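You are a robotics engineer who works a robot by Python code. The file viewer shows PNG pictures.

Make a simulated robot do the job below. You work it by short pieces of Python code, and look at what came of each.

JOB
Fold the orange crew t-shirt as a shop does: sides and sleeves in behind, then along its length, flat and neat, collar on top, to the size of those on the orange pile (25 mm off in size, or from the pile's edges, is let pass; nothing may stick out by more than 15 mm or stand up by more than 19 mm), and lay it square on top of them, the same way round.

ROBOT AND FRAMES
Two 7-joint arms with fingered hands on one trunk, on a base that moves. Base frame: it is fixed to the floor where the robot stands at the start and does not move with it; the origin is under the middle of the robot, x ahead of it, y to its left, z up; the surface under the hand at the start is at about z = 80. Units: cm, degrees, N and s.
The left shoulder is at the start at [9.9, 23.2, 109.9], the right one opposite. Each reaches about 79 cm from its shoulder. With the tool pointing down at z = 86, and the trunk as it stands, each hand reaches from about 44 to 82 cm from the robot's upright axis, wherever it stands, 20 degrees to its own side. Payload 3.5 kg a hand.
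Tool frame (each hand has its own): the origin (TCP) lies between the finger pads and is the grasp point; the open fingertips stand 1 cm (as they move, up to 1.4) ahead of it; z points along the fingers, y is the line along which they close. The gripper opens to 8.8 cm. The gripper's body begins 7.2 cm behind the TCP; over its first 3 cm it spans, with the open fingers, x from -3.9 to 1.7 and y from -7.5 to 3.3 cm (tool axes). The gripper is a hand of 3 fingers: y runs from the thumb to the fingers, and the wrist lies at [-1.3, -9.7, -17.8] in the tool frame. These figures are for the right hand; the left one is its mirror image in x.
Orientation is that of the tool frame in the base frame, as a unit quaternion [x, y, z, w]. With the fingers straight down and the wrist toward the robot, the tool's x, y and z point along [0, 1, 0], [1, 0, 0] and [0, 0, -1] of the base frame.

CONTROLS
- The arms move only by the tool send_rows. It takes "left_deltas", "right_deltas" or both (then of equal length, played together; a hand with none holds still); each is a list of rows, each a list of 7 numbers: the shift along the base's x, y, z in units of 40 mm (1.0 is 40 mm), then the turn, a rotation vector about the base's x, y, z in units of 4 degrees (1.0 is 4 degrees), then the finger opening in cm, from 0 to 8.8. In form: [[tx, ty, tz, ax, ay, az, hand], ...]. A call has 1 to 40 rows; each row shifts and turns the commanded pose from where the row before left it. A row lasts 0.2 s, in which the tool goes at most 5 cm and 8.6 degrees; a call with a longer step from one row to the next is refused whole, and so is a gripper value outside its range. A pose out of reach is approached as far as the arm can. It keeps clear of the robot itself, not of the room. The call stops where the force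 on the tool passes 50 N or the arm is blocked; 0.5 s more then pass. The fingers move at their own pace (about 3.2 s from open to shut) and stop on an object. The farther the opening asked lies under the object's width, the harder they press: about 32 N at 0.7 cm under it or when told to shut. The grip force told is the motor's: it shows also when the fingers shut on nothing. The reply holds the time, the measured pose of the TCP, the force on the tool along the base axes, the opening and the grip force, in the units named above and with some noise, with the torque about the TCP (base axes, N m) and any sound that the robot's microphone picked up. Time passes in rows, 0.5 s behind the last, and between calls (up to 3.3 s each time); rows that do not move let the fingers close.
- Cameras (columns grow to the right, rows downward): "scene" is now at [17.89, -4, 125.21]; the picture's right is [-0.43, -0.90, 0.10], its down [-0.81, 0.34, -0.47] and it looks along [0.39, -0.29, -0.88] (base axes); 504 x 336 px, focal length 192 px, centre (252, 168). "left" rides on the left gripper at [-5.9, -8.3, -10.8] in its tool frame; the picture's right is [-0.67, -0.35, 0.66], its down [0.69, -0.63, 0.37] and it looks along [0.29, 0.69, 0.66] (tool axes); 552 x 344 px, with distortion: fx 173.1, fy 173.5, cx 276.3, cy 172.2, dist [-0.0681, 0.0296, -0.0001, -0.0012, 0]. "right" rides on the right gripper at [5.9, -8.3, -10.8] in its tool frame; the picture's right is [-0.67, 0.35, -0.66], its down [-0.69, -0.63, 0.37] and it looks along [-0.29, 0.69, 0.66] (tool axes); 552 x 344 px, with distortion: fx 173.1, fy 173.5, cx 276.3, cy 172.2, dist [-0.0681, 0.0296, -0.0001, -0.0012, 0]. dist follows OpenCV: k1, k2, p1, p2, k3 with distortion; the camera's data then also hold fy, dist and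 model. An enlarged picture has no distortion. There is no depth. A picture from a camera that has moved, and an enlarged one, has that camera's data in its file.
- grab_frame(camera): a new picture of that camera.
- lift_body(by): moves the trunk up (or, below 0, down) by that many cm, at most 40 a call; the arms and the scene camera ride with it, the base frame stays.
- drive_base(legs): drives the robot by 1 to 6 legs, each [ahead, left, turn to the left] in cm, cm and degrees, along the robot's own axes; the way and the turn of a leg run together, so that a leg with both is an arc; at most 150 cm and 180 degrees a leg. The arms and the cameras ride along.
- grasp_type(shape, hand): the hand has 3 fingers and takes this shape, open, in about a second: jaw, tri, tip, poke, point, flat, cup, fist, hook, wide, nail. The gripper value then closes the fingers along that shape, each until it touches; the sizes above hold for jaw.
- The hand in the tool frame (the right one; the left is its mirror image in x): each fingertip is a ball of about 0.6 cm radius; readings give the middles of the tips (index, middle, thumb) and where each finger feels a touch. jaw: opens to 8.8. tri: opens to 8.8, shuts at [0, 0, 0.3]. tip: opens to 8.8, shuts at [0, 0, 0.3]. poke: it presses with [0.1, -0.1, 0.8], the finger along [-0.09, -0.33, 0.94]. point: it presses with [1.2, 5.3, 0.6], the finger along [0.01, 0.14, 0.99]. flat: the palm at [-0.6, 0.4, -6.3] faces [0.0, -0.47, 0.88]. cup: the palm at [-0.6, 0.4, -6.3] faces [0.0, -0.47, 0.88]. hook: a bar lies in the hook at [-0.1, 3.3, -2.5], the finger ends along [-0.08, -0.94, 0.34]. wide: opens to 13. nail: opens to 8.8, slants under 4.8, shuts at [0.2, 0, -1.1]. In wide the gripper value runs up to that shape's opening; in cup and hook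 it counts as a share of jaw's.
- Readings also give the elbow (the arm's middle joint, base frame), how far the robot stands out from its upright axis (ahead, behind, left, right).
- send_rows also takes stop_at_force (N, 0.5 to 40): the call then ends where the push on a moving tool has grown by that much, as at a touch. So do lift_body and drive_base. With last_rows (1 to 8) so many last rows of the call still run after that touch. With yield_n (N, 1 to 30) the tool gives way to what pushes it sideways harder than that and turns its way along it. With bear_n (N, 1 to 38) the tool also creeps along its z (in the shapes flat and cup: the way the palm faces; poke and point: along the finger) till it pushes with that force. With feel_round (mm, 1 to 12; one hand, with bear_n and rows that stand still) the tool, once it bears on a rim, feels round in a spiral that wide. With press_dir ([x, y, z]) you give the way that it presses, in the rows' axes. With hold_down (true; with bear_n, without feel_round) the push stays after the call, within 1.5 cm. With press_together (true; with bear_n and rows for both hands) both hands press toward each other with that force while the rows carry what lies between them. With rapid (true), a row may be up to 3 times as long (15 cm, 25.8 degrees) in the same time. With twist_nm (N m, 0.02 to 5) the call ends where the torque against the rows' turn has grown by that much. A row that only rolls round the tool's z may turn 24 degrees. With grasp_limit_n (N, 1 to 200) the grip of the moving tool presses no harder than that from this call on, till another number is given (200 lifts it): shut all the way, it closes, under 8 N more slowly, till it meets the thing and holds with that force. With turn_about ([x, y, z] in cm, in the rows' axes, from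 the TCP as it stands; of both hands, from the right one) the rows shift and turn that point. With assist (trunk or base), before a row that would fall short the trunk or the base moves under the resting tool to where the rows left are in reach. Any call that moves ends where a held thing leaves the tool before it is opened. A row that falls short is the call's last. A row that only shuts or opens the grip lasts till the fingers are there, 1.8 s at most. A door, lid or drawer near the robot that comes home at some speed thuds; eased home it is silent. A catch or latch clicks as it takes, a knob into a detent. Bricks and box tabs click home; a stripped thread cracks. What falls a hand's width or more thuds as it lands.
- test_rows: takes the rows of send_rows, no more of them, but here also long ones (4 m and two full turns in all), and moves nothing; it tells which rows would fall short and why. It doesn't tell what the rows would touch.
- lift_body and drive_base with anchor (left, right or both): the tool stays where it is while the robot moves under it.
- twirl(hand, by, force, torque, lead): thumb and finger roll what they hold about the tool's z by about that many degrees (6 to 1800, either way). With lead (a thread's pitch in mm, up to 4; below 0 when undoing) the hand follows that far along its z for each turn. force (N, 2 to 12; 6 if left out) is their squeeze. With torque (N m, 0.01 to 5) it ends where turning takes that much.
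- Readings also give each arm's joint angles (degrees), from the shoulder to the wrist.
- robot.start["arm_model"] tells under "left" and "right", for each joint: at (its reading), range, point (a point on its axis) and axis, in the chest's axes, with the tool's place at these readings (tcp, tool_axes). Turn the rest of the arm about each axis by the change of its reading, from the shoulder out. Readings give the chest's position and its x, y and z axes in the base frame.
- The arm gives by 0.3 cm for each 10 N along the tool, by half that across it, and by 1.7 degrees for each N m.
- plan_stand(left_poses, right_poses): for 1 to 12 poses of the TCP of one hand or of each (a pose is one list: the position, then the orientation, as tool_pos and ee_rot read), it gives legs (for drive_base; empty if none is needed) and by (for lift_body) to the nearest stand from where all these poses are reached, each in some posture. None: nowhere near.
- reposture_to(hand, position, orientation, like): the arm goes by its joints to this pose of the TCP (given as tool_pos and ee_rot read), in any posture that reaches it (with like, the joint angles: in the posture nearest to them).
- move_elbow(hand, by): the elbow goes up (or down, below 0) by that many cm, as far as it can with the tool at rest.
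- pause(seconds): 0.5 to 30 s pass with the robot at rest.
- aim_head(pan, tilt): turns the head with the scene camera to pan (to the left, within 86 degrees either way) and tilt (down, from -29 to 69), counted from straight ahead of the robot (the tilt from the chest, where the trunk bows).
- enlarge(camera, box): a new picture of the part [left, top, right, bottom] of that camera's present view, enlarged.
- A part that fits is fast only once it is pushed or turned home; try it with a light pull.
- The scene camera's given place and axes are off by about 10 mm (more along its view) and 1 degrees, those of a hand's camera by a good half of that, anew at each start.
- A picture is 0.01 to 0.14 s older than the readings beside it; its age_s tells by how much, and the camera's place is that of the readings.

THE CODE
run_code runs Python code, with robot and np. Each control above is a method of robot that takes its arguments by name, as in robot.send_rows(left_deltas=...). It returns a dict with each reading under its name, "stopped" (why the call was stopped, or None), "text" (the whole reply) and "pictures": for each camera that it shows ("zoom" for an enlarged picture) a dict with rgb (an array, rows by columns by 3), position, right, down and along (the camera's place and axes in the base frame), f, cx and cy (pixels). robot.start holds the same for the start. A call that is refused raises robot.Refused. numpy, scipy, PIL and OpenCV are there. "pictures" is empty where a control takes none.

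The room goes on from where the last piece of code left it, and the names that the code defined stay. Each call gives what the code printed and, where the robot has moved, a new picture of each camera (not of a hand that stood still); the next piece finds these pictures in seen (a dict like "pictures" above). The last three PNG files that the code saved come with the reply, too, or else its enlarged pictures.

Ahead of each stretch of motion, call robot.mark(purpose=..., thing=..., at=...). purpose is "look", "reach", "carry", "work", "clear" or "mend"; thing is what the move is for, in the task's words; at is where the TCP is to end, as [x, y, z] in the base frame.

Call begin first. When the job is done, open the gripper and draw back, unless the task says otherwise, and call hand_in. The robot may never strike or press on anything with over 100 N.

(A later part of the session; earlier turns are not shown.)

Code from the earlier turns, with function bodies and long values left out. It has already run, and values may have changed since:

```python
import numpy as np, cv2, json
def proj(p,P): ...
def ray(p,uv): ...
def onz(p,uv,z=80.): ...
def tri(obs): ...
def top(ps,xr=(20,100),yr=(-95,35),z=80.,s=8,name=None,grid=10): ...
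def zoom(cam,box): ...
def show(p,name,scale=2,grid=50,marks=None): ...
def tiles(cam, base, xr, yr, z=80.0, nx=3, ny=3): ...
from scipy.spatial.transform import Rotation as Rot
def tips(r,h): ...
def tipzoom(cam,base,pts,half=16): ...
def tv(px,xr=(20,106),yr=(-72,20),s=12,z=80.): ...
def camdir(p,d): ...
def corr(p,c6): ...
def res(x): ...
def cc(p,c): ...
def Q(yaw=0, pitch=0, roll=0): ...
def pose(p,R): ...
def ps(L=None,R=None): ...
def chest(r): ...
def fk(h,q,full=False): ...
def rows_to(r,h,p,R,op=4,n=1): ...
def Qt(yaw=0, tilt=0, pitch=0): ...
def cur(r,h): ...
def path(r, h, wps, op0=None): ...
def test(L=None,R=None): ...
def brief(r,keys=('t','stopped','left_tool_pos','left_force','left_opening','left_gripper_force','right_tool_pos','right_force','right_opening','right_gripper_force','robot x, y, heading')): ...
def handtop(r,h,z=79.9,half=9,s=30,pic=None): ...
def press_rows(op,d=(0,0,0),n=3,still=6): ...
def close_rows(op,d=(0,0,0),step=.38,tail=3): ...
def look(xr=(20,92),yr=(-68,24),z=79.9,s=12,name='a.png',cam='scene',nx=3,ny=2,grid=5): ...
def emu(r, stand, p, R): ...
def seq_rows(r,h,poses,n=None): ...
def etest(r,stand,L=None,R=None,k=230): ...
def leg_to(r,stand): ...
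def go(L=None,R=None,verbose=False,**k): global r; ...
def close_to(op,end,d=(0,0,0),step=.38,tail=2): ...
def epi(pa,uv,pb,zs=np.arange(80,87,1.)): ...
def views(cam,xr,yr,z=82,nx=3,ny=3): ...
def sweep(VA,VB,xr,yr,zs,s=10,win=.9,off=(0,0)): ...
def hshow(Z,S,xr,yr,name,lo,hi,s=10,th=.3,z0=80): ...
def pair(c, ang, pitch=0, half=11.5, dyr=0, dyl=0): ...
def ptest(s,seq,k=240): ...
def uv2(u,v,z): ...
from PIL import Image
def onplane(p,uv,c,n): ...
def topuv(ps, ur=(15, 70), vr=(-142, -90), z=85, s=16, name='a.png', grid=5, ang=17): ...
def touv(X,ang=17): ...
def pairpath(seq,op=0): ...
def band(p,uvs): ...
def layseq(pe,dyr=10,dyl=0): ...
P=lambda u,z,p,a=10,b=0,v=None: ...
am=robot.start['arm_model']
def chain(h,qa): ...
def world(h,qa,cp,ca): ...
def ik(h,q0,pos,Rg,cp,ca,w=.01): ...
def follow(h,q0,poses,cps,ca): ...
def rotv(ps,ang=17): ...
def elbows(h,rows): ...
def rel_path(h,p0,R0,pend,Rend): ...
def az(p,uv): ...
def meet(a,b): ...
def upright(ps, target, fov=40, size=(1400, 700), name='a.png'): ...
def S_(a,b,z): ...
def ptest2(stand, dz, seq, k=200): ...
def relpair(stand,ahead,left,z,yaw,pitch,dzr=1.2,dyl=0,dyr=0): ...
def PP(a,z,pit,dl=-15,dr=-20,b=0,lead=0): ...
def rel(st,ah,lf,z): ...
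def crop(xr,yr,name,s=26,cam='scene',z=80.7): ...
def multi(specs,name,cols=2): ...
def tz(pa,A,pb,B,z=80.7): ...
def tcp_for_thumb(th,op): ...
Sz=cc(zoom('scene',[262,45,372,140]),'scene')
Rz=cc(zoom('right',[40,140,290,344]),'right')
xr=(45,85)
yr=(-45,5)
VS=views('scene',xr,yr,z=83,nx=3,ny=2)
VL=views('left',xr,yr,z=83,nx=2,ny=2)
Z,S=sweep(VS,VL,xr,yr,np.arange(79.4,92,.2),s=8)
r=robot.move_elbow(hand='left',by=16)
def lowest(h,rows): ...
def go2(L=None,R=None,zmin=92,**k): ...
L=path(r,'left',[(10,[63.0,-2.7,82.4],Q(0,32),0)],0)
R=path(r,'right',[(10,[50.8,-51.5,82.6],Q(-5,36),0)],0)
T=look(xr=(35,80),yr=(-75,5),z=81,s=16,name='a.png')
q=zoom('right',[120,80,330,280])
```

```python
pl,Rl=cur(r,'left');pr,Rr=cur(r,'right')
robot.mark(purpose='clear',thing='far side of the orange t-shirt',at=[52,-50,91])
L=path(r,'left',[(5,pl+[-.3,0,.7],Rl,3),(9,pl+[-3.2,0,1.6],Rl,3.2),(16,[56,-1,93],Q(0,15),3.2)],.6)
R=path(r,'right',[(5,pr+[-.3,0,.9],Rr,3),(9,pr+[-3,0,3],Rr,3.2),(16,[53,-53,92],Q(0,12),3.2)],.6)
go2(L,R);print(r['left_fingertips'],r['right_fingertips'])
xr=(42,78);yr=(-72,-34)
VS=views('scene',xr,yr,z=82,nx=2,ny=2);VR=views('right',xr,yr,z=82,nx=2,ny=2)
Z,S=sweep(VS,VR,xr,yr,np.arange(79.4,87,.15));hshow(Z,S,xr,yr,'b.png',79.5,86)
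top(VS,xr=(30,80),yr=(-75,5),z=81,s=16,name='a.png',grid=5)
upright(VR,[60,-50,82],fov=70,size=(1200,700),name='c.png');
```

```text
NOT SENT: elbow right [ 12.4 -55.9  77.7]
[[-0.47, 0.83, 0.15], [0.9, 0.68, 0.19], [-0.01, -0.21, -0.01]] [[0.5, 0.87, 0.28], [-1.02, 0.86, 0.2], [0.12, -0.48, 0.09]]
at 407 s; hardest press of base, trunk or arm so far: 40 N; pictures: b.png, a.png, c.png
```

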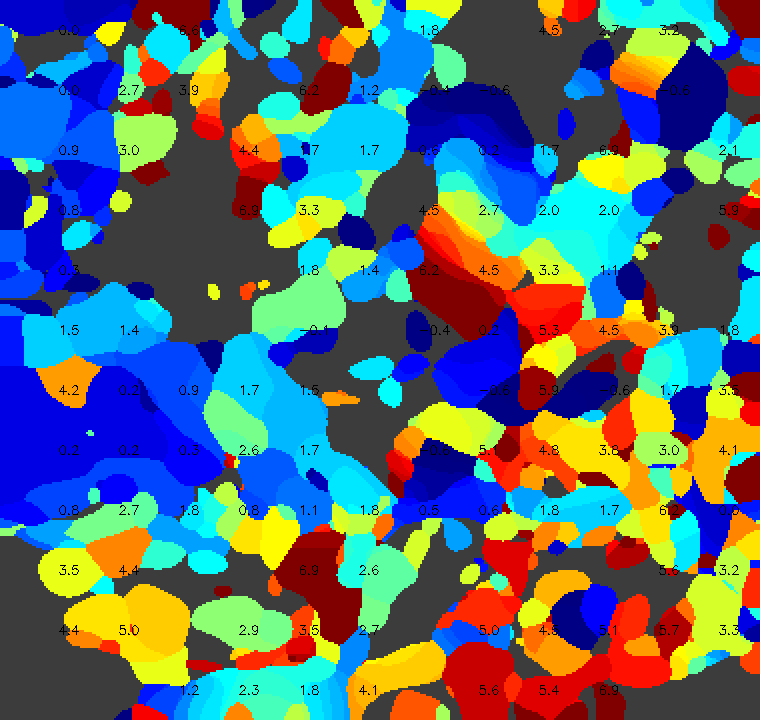

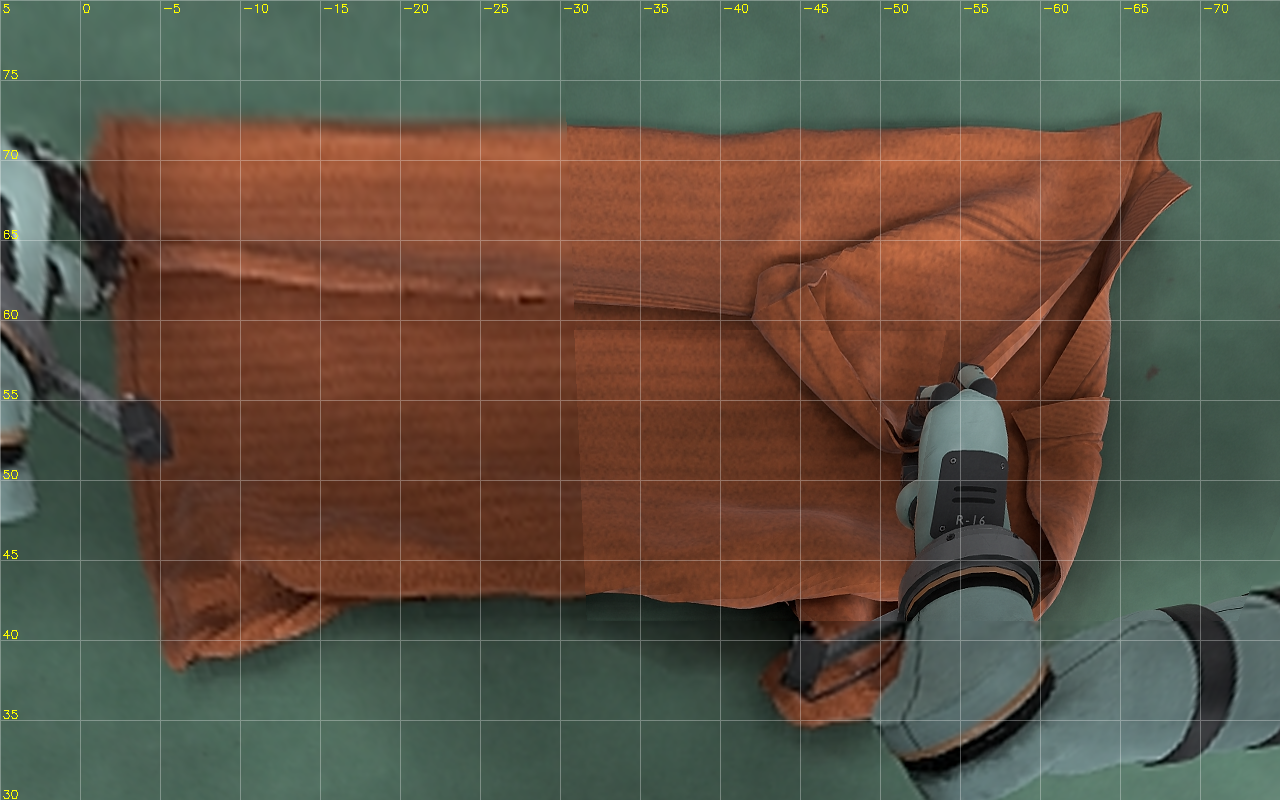

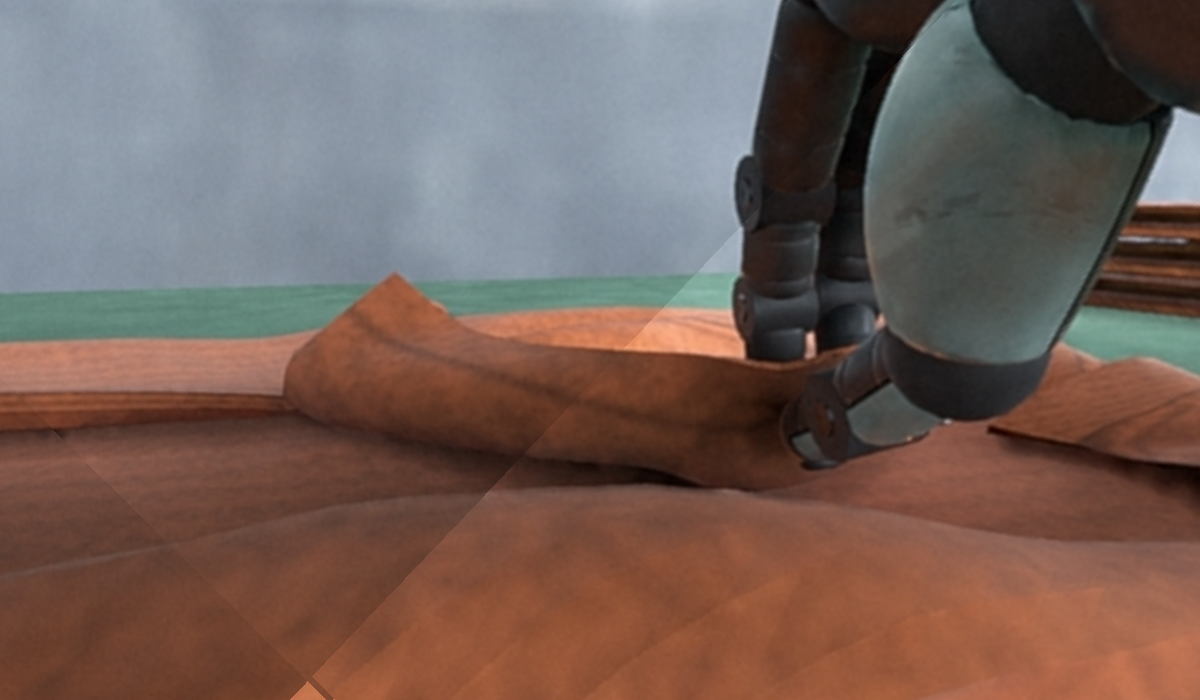

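```python
print(r['right_joint angles'],am['right']['range'])
p,Rg=cur(r,'right');qa=np.array(r['right_joint angles'],float)
for w in R:
    p=p+4*np.array(w[:3]);Rg=Rot.from_rotvec(np.radians(4*np.array(w[3:6])))*Rg
    qa,e=ik('right',qa,p,Rg,r['chest position'],r['chest axes']);print(qa.round(0),round(e,2),world('right',qa,r['chest position'],r['chest axes'])[0][3].round(1))
```

```text
[60.7, 55.1, -82.8, 136.7, 23.0, -124.4, 143.9] [[-66.0, 170.0], [-23.0, 147.0], [-147.0, 147.0], [2.0, 144.0], [-164.0, 164.0], [-164.0, 164.0], [-172.0, 172.0]]
[  61.   55.  -83.  136.   23. -123.  144.] 0.0 [ 33.4 -79.2  96.9]
[  61.   55.  -83.  136.   23. -123.  144.] 0.0 [ 33.4 -79.2  96.9]
[  61.   56.  -83.  137.   23. -124.  144.] 0.0 [ 33.4 -79.2  96.9]
[  61.   56.  -82.  137.   24. -124.  144.] 0.0 [ 33.4 -79.3  97. ]
[  61.   56.  -82.  138.   24. -125.  144.] 0.0 [ 33.4 -79.3  97. ]
[  60.   56.  -81.  139.   25. -126.  144.] 0.0 [ 33.2 -79.4  96.8]
[  59.   56.  -80.  141.   26. -129.  144.] 0.0 [ 32.9 -79.5  96.4]
[  51.   53.  -72.  142.   21. -128.  135.] 0.39 [ 30.6 -79.4  93.1]
[  31.   42.  -51.  142.    5. -114.  106.] 0.71 [ 23.4 -77.2  85.4]
[ 14.  18. -30. 142.  -2. -96.  67.] 0.84 [ 15.  -67.6  78.5]
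[ 10.  -6. -18. 142.  -1. -90.  37.] 0.76 [ 12.4 -55.9  77.7]
[ 15. -18. -10. 142.   5. -96.  25.] 0.4 [ 14.4 -50.3  79.2]
[  22.  -21.   -3.  141.   10. -106.   23.] 0.02 [ 17.6 -48.5  80.4]
[  30.  -21.    2.  139.   16. -116.   26.] 0.02 [ 21.  -48.2  81.4]
[  37.  -21.    7.  137.   21. -125.   29.] 0.01 [ 23.6 -47.9  82.6]
[  41.  -21.   10.  135.   25. -132.   32.] 0.01 [ 25.3 -47.6  83.5]
at 407 s; hardest press of base, trunk or arm so far: 40 N; pictures: none, as the robot has not moved
```

```python
L=path(r,'left',[(5,pl+[-.3,0,.7],Rl,3),(9,pl+[-3.2,0,1.6],Rl,3.2),(16,[56,-1,93],Q(0,15),3.2)],.6)
R=path(r,'right',[(5,pr+[-.3,0,.9],Rr,3),(9,pr+[-1.5,0,3.2],Q(-3,26),3.2),(16,[55,-53,93],Q(5,8),3.2)],.6)
if go2(L,R):
    print(r['left_fingertips'],r['right_fingertips'])
    xr=(42,78);yr=(-72,-34)
    VS=views('scene',xr,yr,z=82,nx=2,ny=2);VR=views('right',xr,yr,z=82,nx=2,ny=2)
    Z,S=sweep(VS,VR,xr,yr,np.arange(79.4,87,.15));hshow(Z,S,xr,yr,'b.png',79.5,86)
    T=look(xr=(30,80),yr=(-75,5),z=81,s=16,name='a.png')
    upright(VR,[60,-50,82],fov=80,size=(1200,700),name='c.png');
```

```text
NOT SENT: elbow right [ 25.8 -76.5  86.2]
at 407 s; hardest press of base, trunk or arm so far: 40 N; pictures: none, as the robot has not moved
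```

```python
R=path(r,'right',[(5,pr+[-.3,0,.6],Q(-4,22),3),(9,pr+[-.8,0,3],Q(0,6),3.2),(16,[57,-53,93],Q(5,3),3.2)],.6)
if go2(L,R):
    print(r['left_fingertips'],r['right_fingertips'])
    xr=(42,78);yr=(-72,-34)
    VS=views('scene',xr,yr,z=82,nx=2,ny=2);VR=views('right',xr,yr,z=82,nx=2,ny=2)
    Z,S=sweep(VS,VR,xr,yr,np.arange(79.4,87,.15));hshow(Z,S,xr,yr,'b.png',79.5,86)
    T=look(xr=(30,80),yr=(-75,5),z=81,s=16,name='a.png')
    upright(VR,[60,-50,82],fov=80,size=(1200,700),name='c.png');
```

```text
t: 411.0 | stopped: None | left_tool_pos: [55.98, -1.02, 93.02] | left_force: [-1.3, -0.4, -1.1] | left_opening: 3.2 | left_gripper_force: 0.0 | right_tool_pos: [57.01, -52.94, 93.01] | right_force: [-0.9, 0.5, -0.8] | right_opening: 3.07 | right_gripper_force: 0.1 | robot x, y, heading: [3.36, -36.23, -0.1]
elbows [18.9, 16.1, 115.4] [34.6, -81.5, 110.1]
[[-0.45, 2.22, 0.28], [0.99, 2.18, 0.29], [-0.04, -2.17, 0.14]] [[0.58, 2.12, 0.33], [-0.86, 2.24, 0.33], [0.0, -2.26, 0.22]]
at 411 s; hardest press of base, trunk or arm so far: 40 N; pictures: scene, right, left, b.png, a.png, c.png
```

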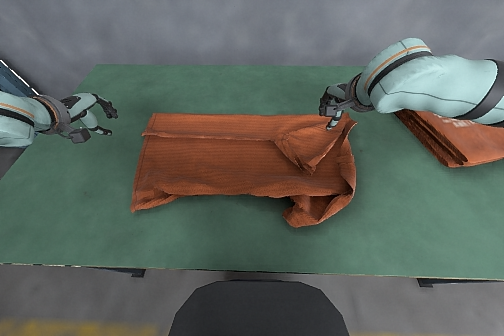

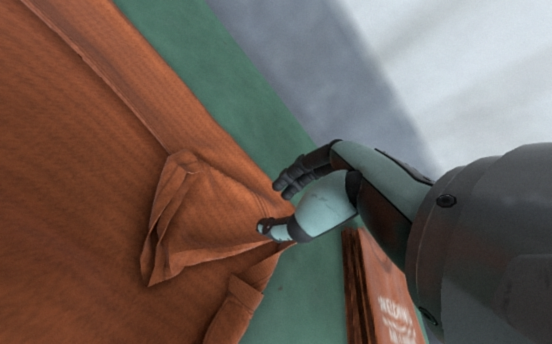

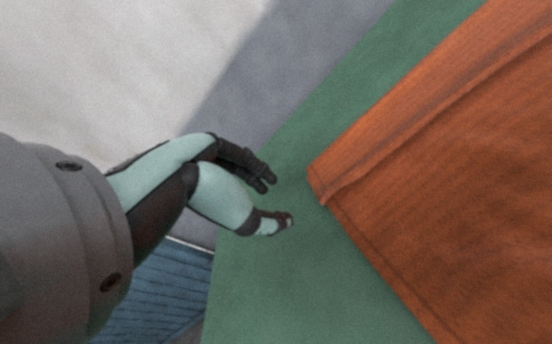

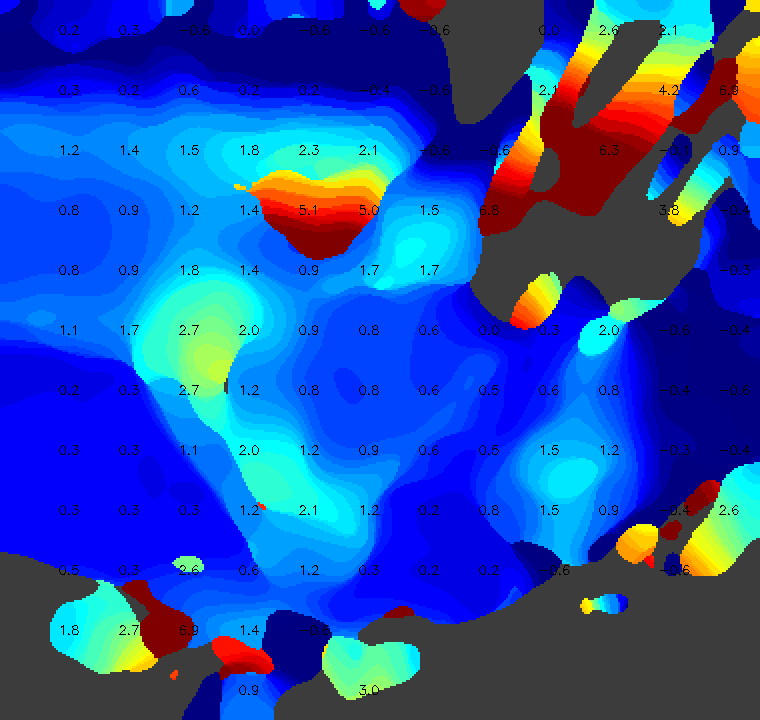

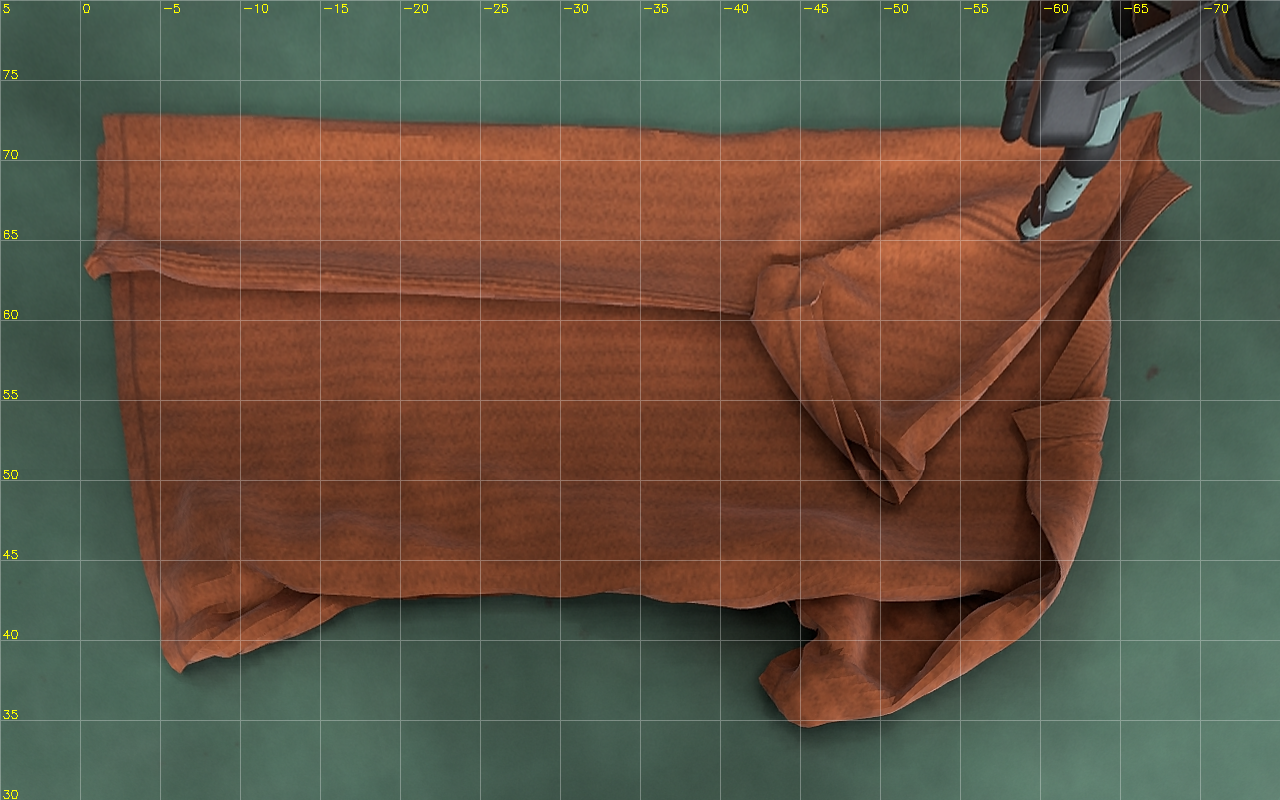

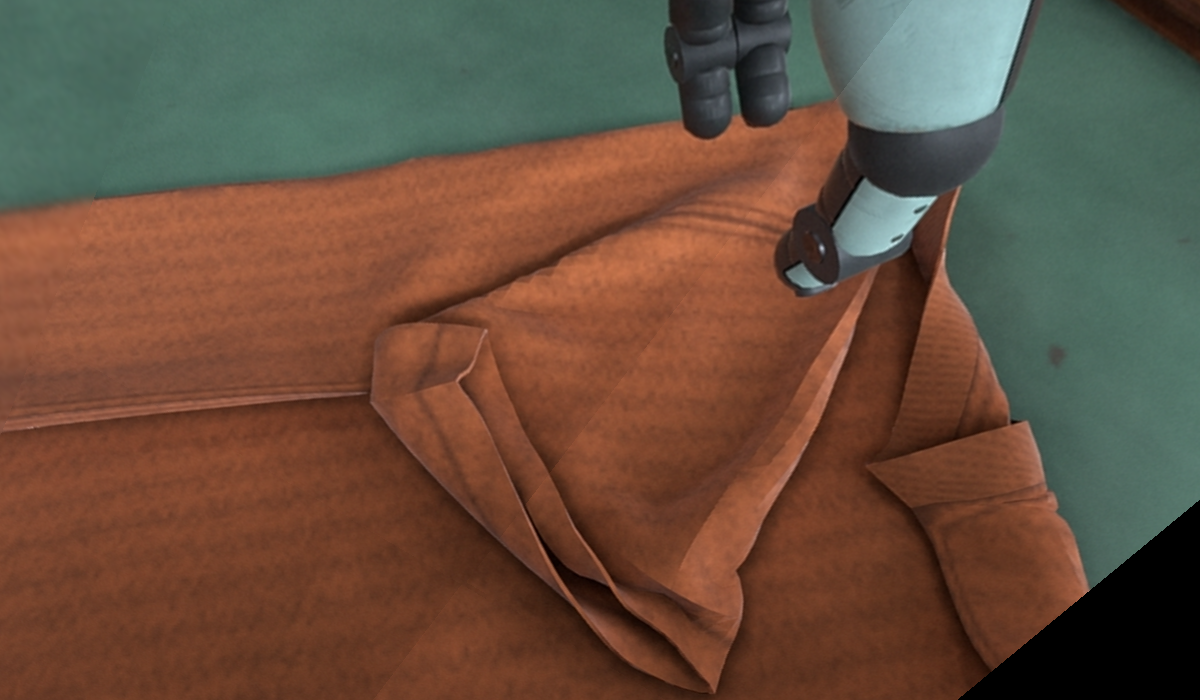

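```python
robot.mark(purpose='work',thing='far sleeve of the orange t-shirt: smooth',at=[55,-37,82.4])
R=path(r,'right',[(6,[60.2,-51.5,84.5],Q(10,3),1.3),(9,[60,-49.6,82.35],Q(10,3),1.3),(14,[58.6,-44.5,82.4],Q(10,3),1.3),(21,[55,-37.5,82.1],Q(10,3),1.3),(25,[53.5,-36,85.5],Q(10,3),1.3),(30,[50,-42,95],Q(5,5),2)],3.2)
if go2(None,R):
    T=look(xr=(30,80),yr=(-75,5),z=81,s=16,name='a.png')
    VR=views('right',(42,78),(-72,-34),z=82,nx=2,ny=2);upright(VR,[62,-50,82],fov=85,size=(1200,700),name='c.png');
```

```text
t: 417.5 | stopped: None | left_tool_pos: [56.01, -1.03, 92.93] | left_force: [-1.5, -0.1, -0.7] | left_opening: 3.2 | left_gripper_force: 0.0 | right_tool_pos: [50.04, -41.95, 95.05] | right_force: [-0.5, 0.0, -1.3] | right_opening: 1.94 | right_gripper_force: 0.1 | robot x, y, heading: [3.36, -36.23, -0.1]
elbows [18.9, 16.11, 115.3] [40.6, -73.1, 110.2]
at 418 s; hardest press of base, trunk or arm so far: 40 N; pictures: scene, right, a.png, c.png
```

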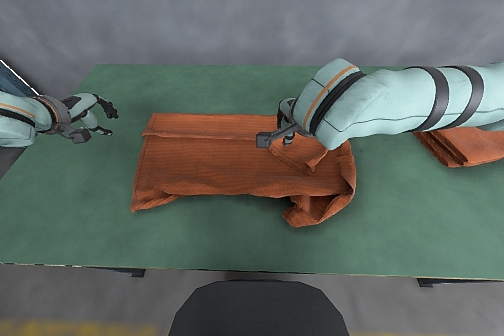

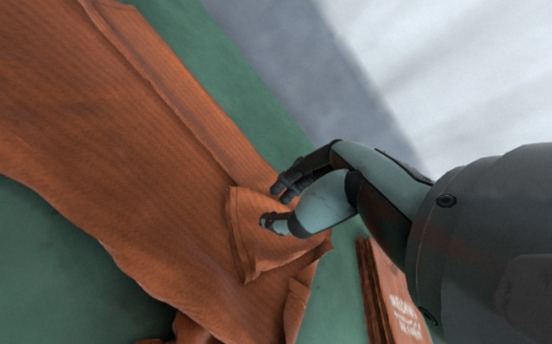

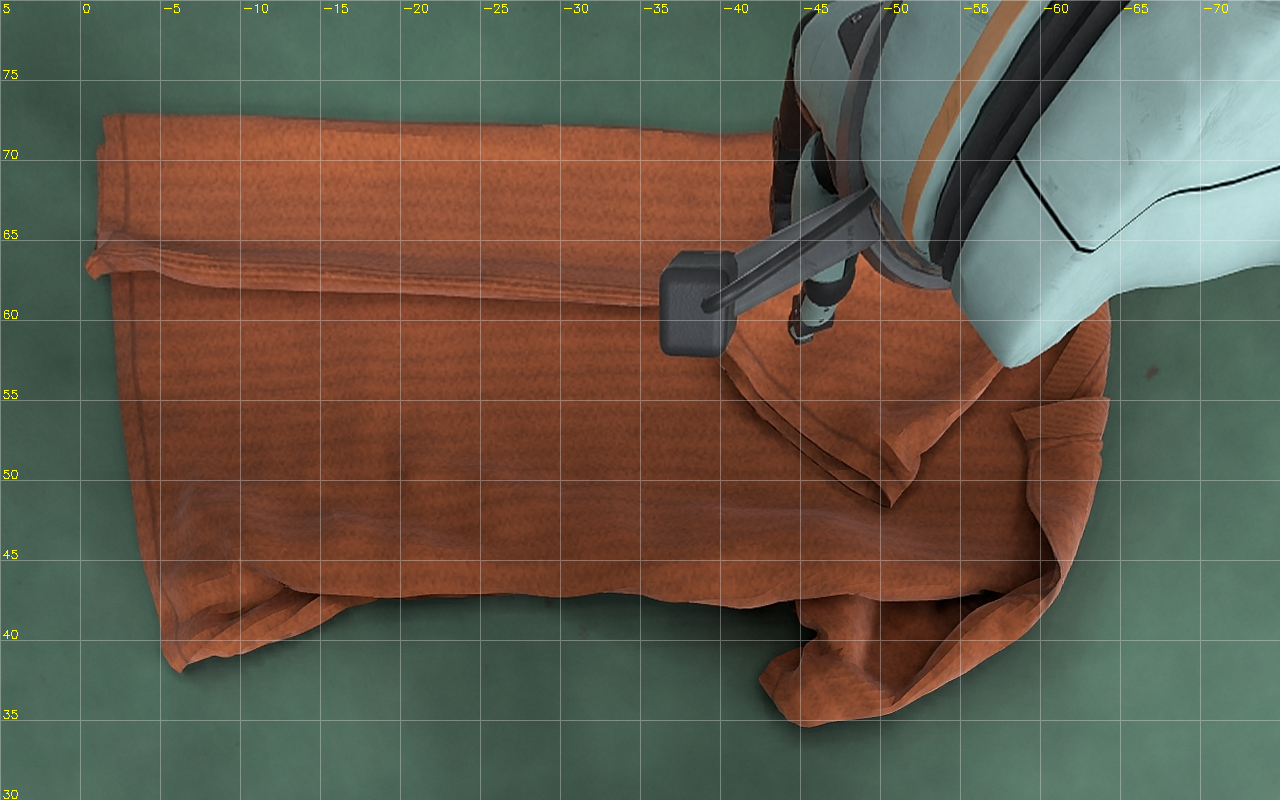

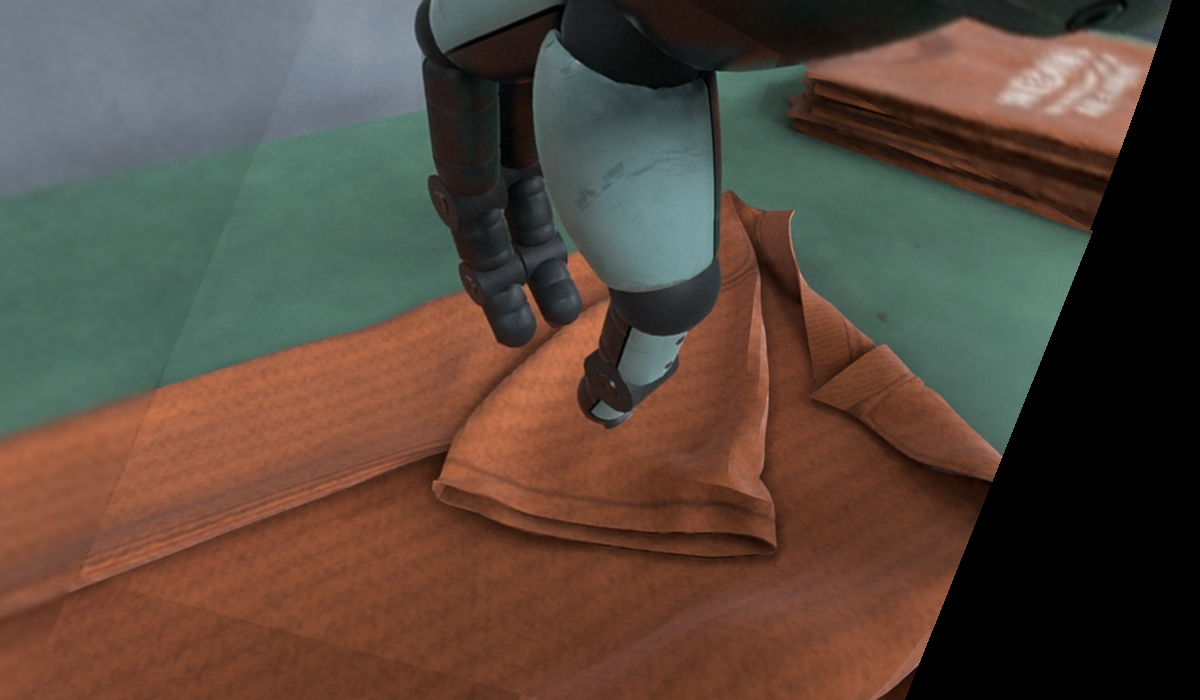

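```python
robot.mark(purpose='reach',thing='near sleeve and hem corner of the orange t-shirt',at=[33,-40,95])
r=robot.drive_base(legs=[[-18,2,0]]);brief(r)
xr=(28,50);yr=(-66,-36)
VS=views('scene',xr,yr,z=82,nx=2,ny=2);VR=views('right',xr,yr,z=82,nx=2,ny=2)
Z,S=sweep(VS,VR,xr,yr,np.arange(79.4,87,.15),s=14,win=.7);hshow(Z,S,xr,yr,'b.png',79.5,86,s=14)
top(VS,xr=xr,yr=yr,z=81.5,s=34,name='a.png',grid=5)
upright(VR,[39,-50,82],fov=70,size=(1200,800),name='c.png');
```

```text
t: 419.6 | stopped: None | left_tool_pos: [38.09, 0.87, 92.91] | left_force: [1.0, -0.9, -0.8] | left_opening: 3.2 | left_gripper_force: 0.1 | right_tool_pos: [32.17, -40.05, 95.01] | right_force: [-0.4, -1.0, 0.8] | right_opening: 1.94 | right_gripper_force: 0.0 | robot x, y, heading: [-14.51, -34.63, 0.1]
at 420 s; hardest press of base, trunk or arm so far: 40 N; pictures: scene, right, left, b.png, a.png, c.png
```

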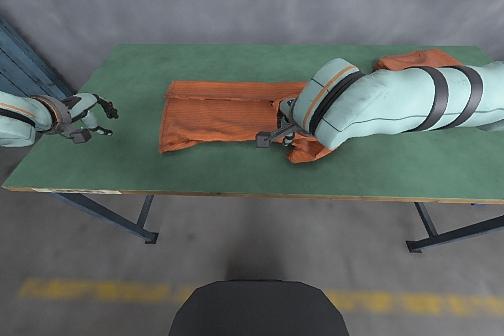

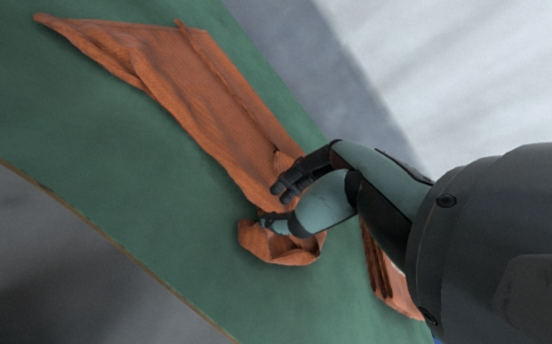

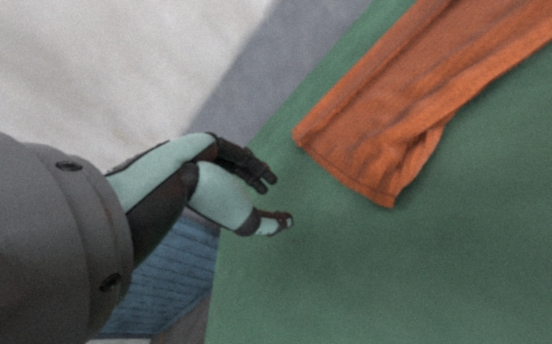

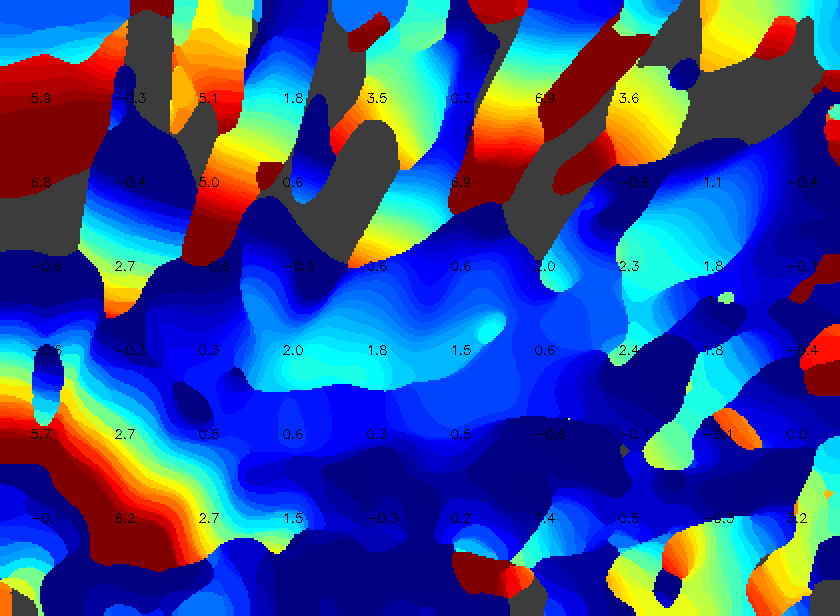

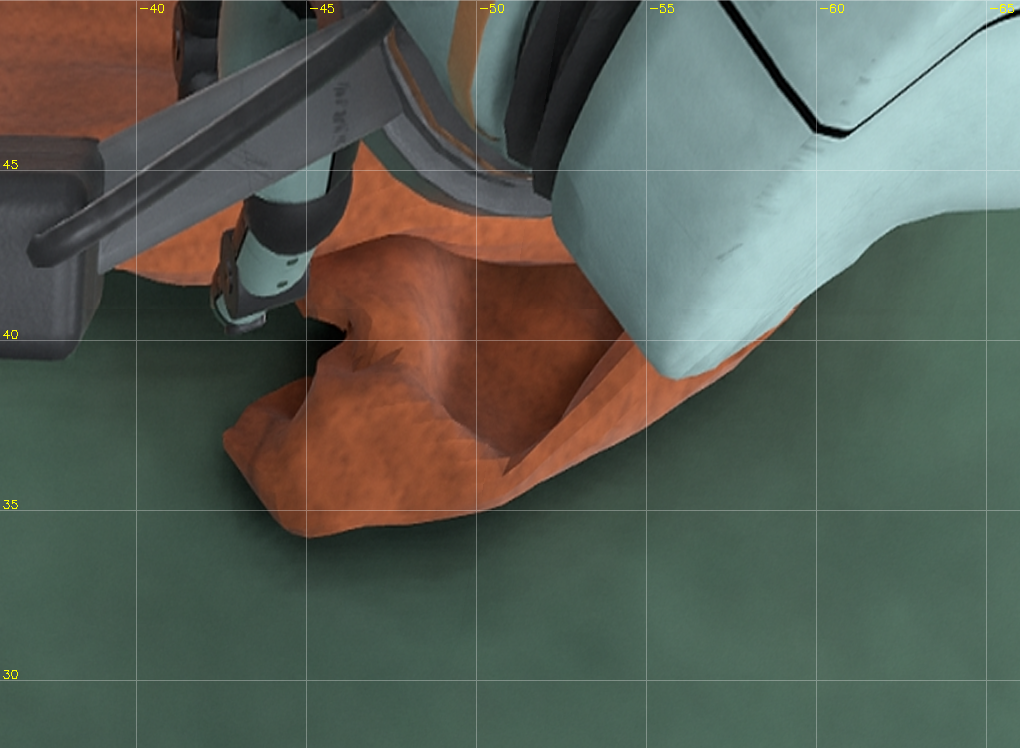

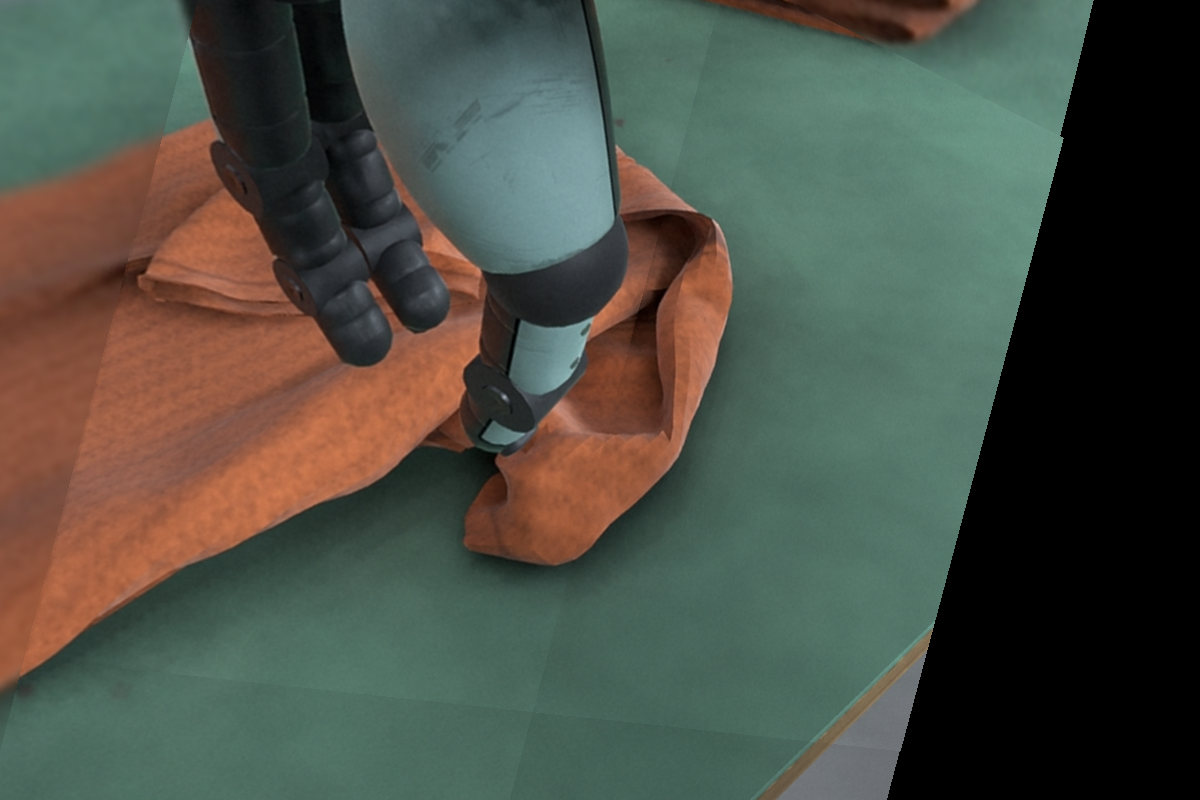

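```python
robot.mark(purpose='reach',thing='near sleeve and hem corner of the orange t-shirt',at=[36.5,-44,83])
L=path(r,'left',[(9,[36,-6.8,85],Q(0,10),3.4)],3.2)
R=path(r,'right',[(9,[34.5,-44,85.5],Q(15,10),3.4)],2)
if go2(L,R):
    VL=views('left',(34,48),(-20,-2),z=81,nx=2,ny=2);upright(VL,[40,-10,81],fov=65,size=(1100,700),name='a.png')
    VR=views('right',(32,46),(-56,-38),z=81,nx=2,ny=2);UR=upright(VR,[38,-45,81],fov=65,size=(1100,700),name='b.png')
    top(VL,xr=(32,48),yr=(-22,0),z=80.6,s=40,name='c.png',grid=2)
```

```text
t: 421.8 | stopped: None | left_tool_pos: [36.0, -6.85, 85.03] | left_force: [0.4, 0.1, -1.2] | left_opening: 3.36 | left_gripper_force: 0.0 | right_tool_pos: [34.51, -44.06, 85.52] | right_force: [0.1, 0.4, 0.4] | right_opening: 3.31 | right_gripper_force: 0.0 | robot x, y, heading: [-14.49, -34.63, 0.1]
elbows [6.8, 17.1, 108.2] [18.0, -77.1, 101.9]
at 422 s; hardest press of base, trunk or arm so far: 40 N; pictures: scene, right, left, a.png, b.png, c.png
```

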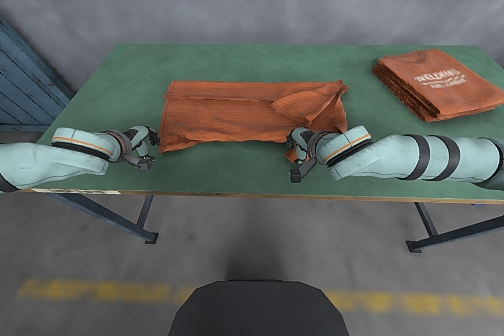

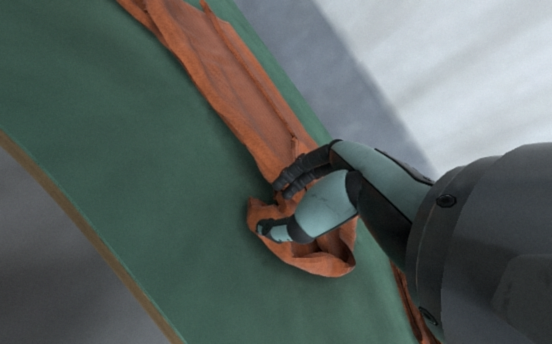

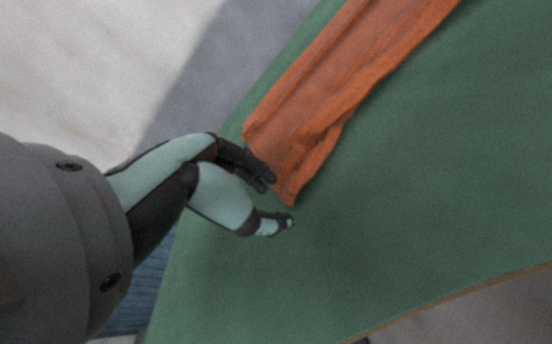

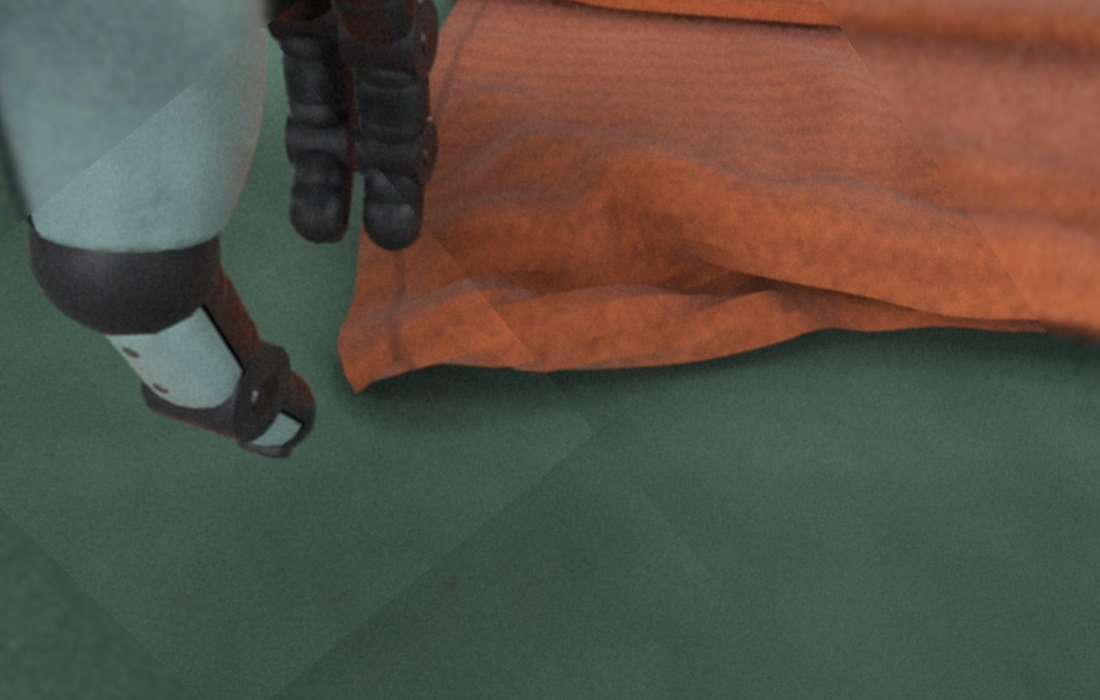

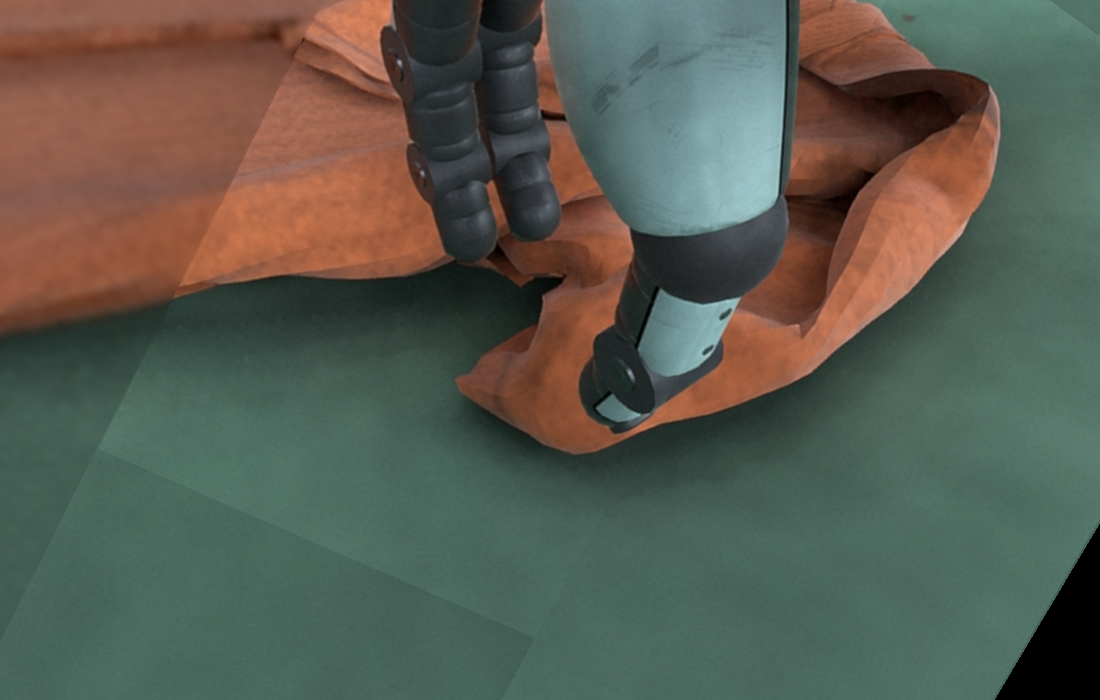

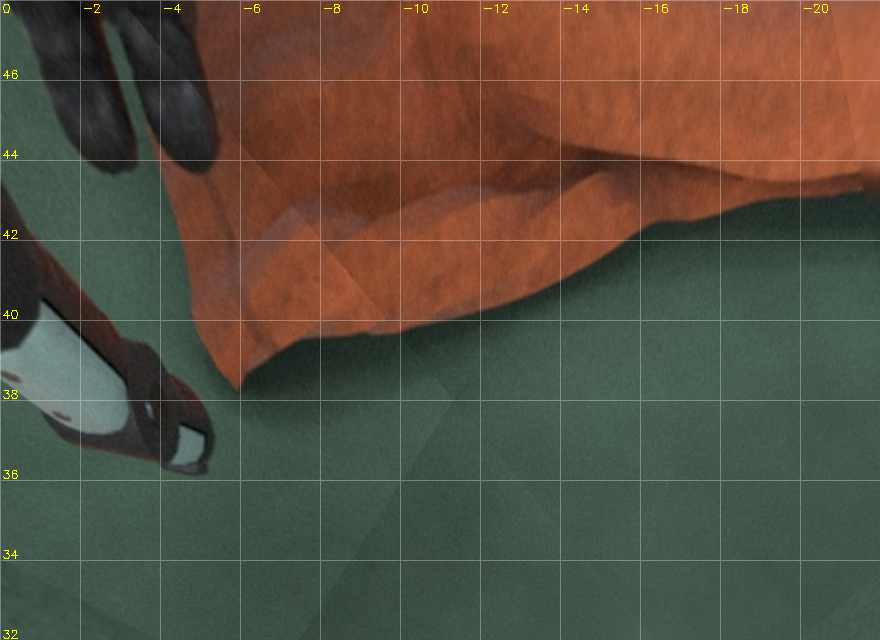

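```python
L=path(r,'left',[(6,[39.0,-6.6,81.9],Q(5,0),3.2)],3.4)
R=path(r,'right',[(6,[36.5,-44.0,82.3],Q(10,0),3.4)],3.4)
if go2(L,R):
    r=robot.send_rows(left_deltas=press_rows(3.2,(0,0,-.6),n=2,still=5),right_deltas=press_rows(3.4,(0,0,-.9),n=2,still=5),bear_n=6);brief(r)
    if r['left_force'][2]>3 and r['right_force'][2]>3:
        r=robot.send_rows(left_deltas=close_to(3.2,0,(.3,0,0),step=.321),right_deltas=close_to(3.4,0,step=.341),bear_n=6,grasp_limit_n=12);brief(r);print(r['left_fingertips'],r['right_fingertips'])
a=zoom('left',[200,140,360,280]);b=zoom('right',[190,140,350,280]);Image.fromarray(np.hstack([a['rgb'],b['rgb']])).resize((1656,520)).save('a.png')
```

```text
t: 423.5 | stopped: None | left_tool_pos: [38.93, -6.62, 81.87] | left_force: [-0.5, 1.3, -1.5] | left_opening: 3.23 | left_gripper_force: 0.0 | right_tool_pos: [36.43, -44.04, 82.22] | right_force: [-1.4, -0.6, 0.8] | right_opening: 3.31 | right_gripper_force: 0.1 | robot x, y, heading: [-14.5, -34.63, 0.1]
elbows [10.6, 15.1, 105.9] [19.6, -74.8, 101.3]
t: 425.4 | stopped: None | left_tool_pos: [39.02, -6.6, 81.11] | left_force: [-1.6, -0.1, 7.0] | left_opening: 3.18 | left_gripper_force: 0.1 | right_tool_pos: [36.44, -44.08, 80.88] | right_force: [-0.4, -1.3, 5.4] | right_opening: 3.49 | right_gripper_force: 0.0 | robot x, y, heading: [-14.5, -34.63, 0.1]
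t: 430.6 | stopped: None | left_tool_pos: [39.3, -6.67, 81.0] | left_force: [0.5, 0.3, 6.0] | left_opening: 0.77 | left_gripper_force: 12.0 | right_tool_pos: [36.47, -44.01, 80.75] | right_force: [-0.7, -1.2, 7.5] | right_opening: 0.83 | right_gripper_force: 12.2 | robot x, y, heading: [-14.5, -34.63, 0.1]
[[-0.41, 0.58, 0.2], [1.04, 0.66, 0.11], [0.03, -0.62, 0.15]] [[0.52, 0.83, 0.19], [-0.91, 0.84, 0.16], [0.1, -0.38, 0.06]]
at 431 s; hardest press of base, trunk or arm so far: 40 N; pictures: scene, right, left, a.png
```

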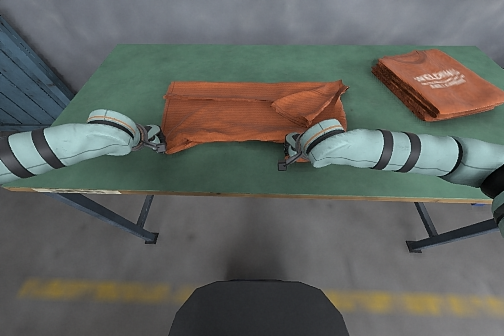

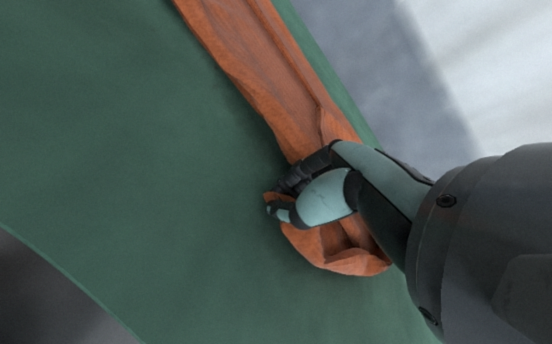

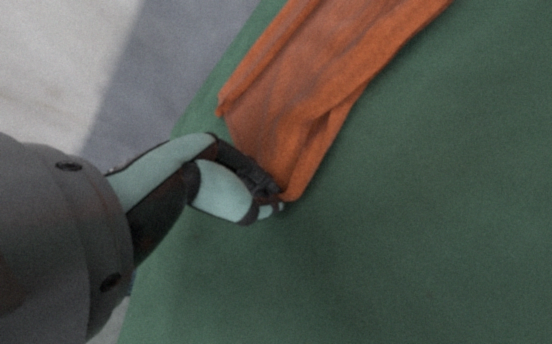

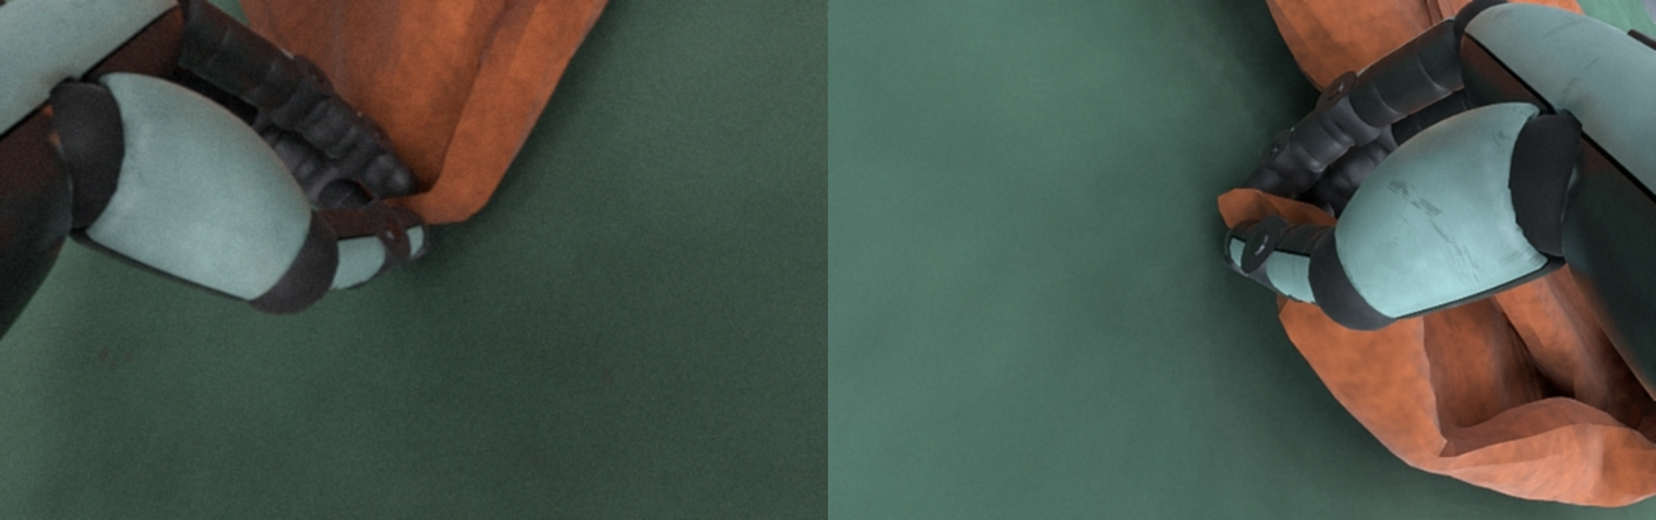

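```python
robot.mark(purpose='mend',thing='near side and sleeve of the orange t-shirt: pull flat',at=[29,-53.5,96])
L=path(r,'left',[(4,[39.3,-6.3,83.5],Q(5,0),0),(11,[40.5,-4.3,87.5],Q(3,-4),0),(18,[41.3,-3.2,88],Q(0,-8),0)],0)
R=path(r,'right',[(4,[35.5,-45,84.5],Q(10,-3),0),(11,[31.5,-50,93],Q(6,-12),0),(18,[29,-53.7,96],Q(0,-18),0)],0)
go2(L,R,grasp_limit_n=12)
T=look(xr=(20,80),yr=(-75,5),z=81,s=15,name='a.png')
q=zoom('scene',[140,70,370,180]);show(q,'b.png',3,0)
```

```text
t: 435.3 | stopped: None | left_tool_pos: [41.32, -3.11, 87.69] | left_force: [-0.3, -2.2, -1.1] | left_opening: 0.5 | left_gripper_force: 11.4 | right_tool_pos: [29.02, -53.69, 95.68] | right_force: [-0.1, 0.5, -1.4] | right_opening: 0.72 | right_gripper_force: 12.5 | robot x, y, heading: [-14.49, -34.63, 0.1]
elbows [10.8, 15.0, 109.2] [14.0, -81.5, 114.0]
at 436 s; hardest press of base, trunk or arm so far: 40 N; pictures: scene, right, left, a.png, b.png
```

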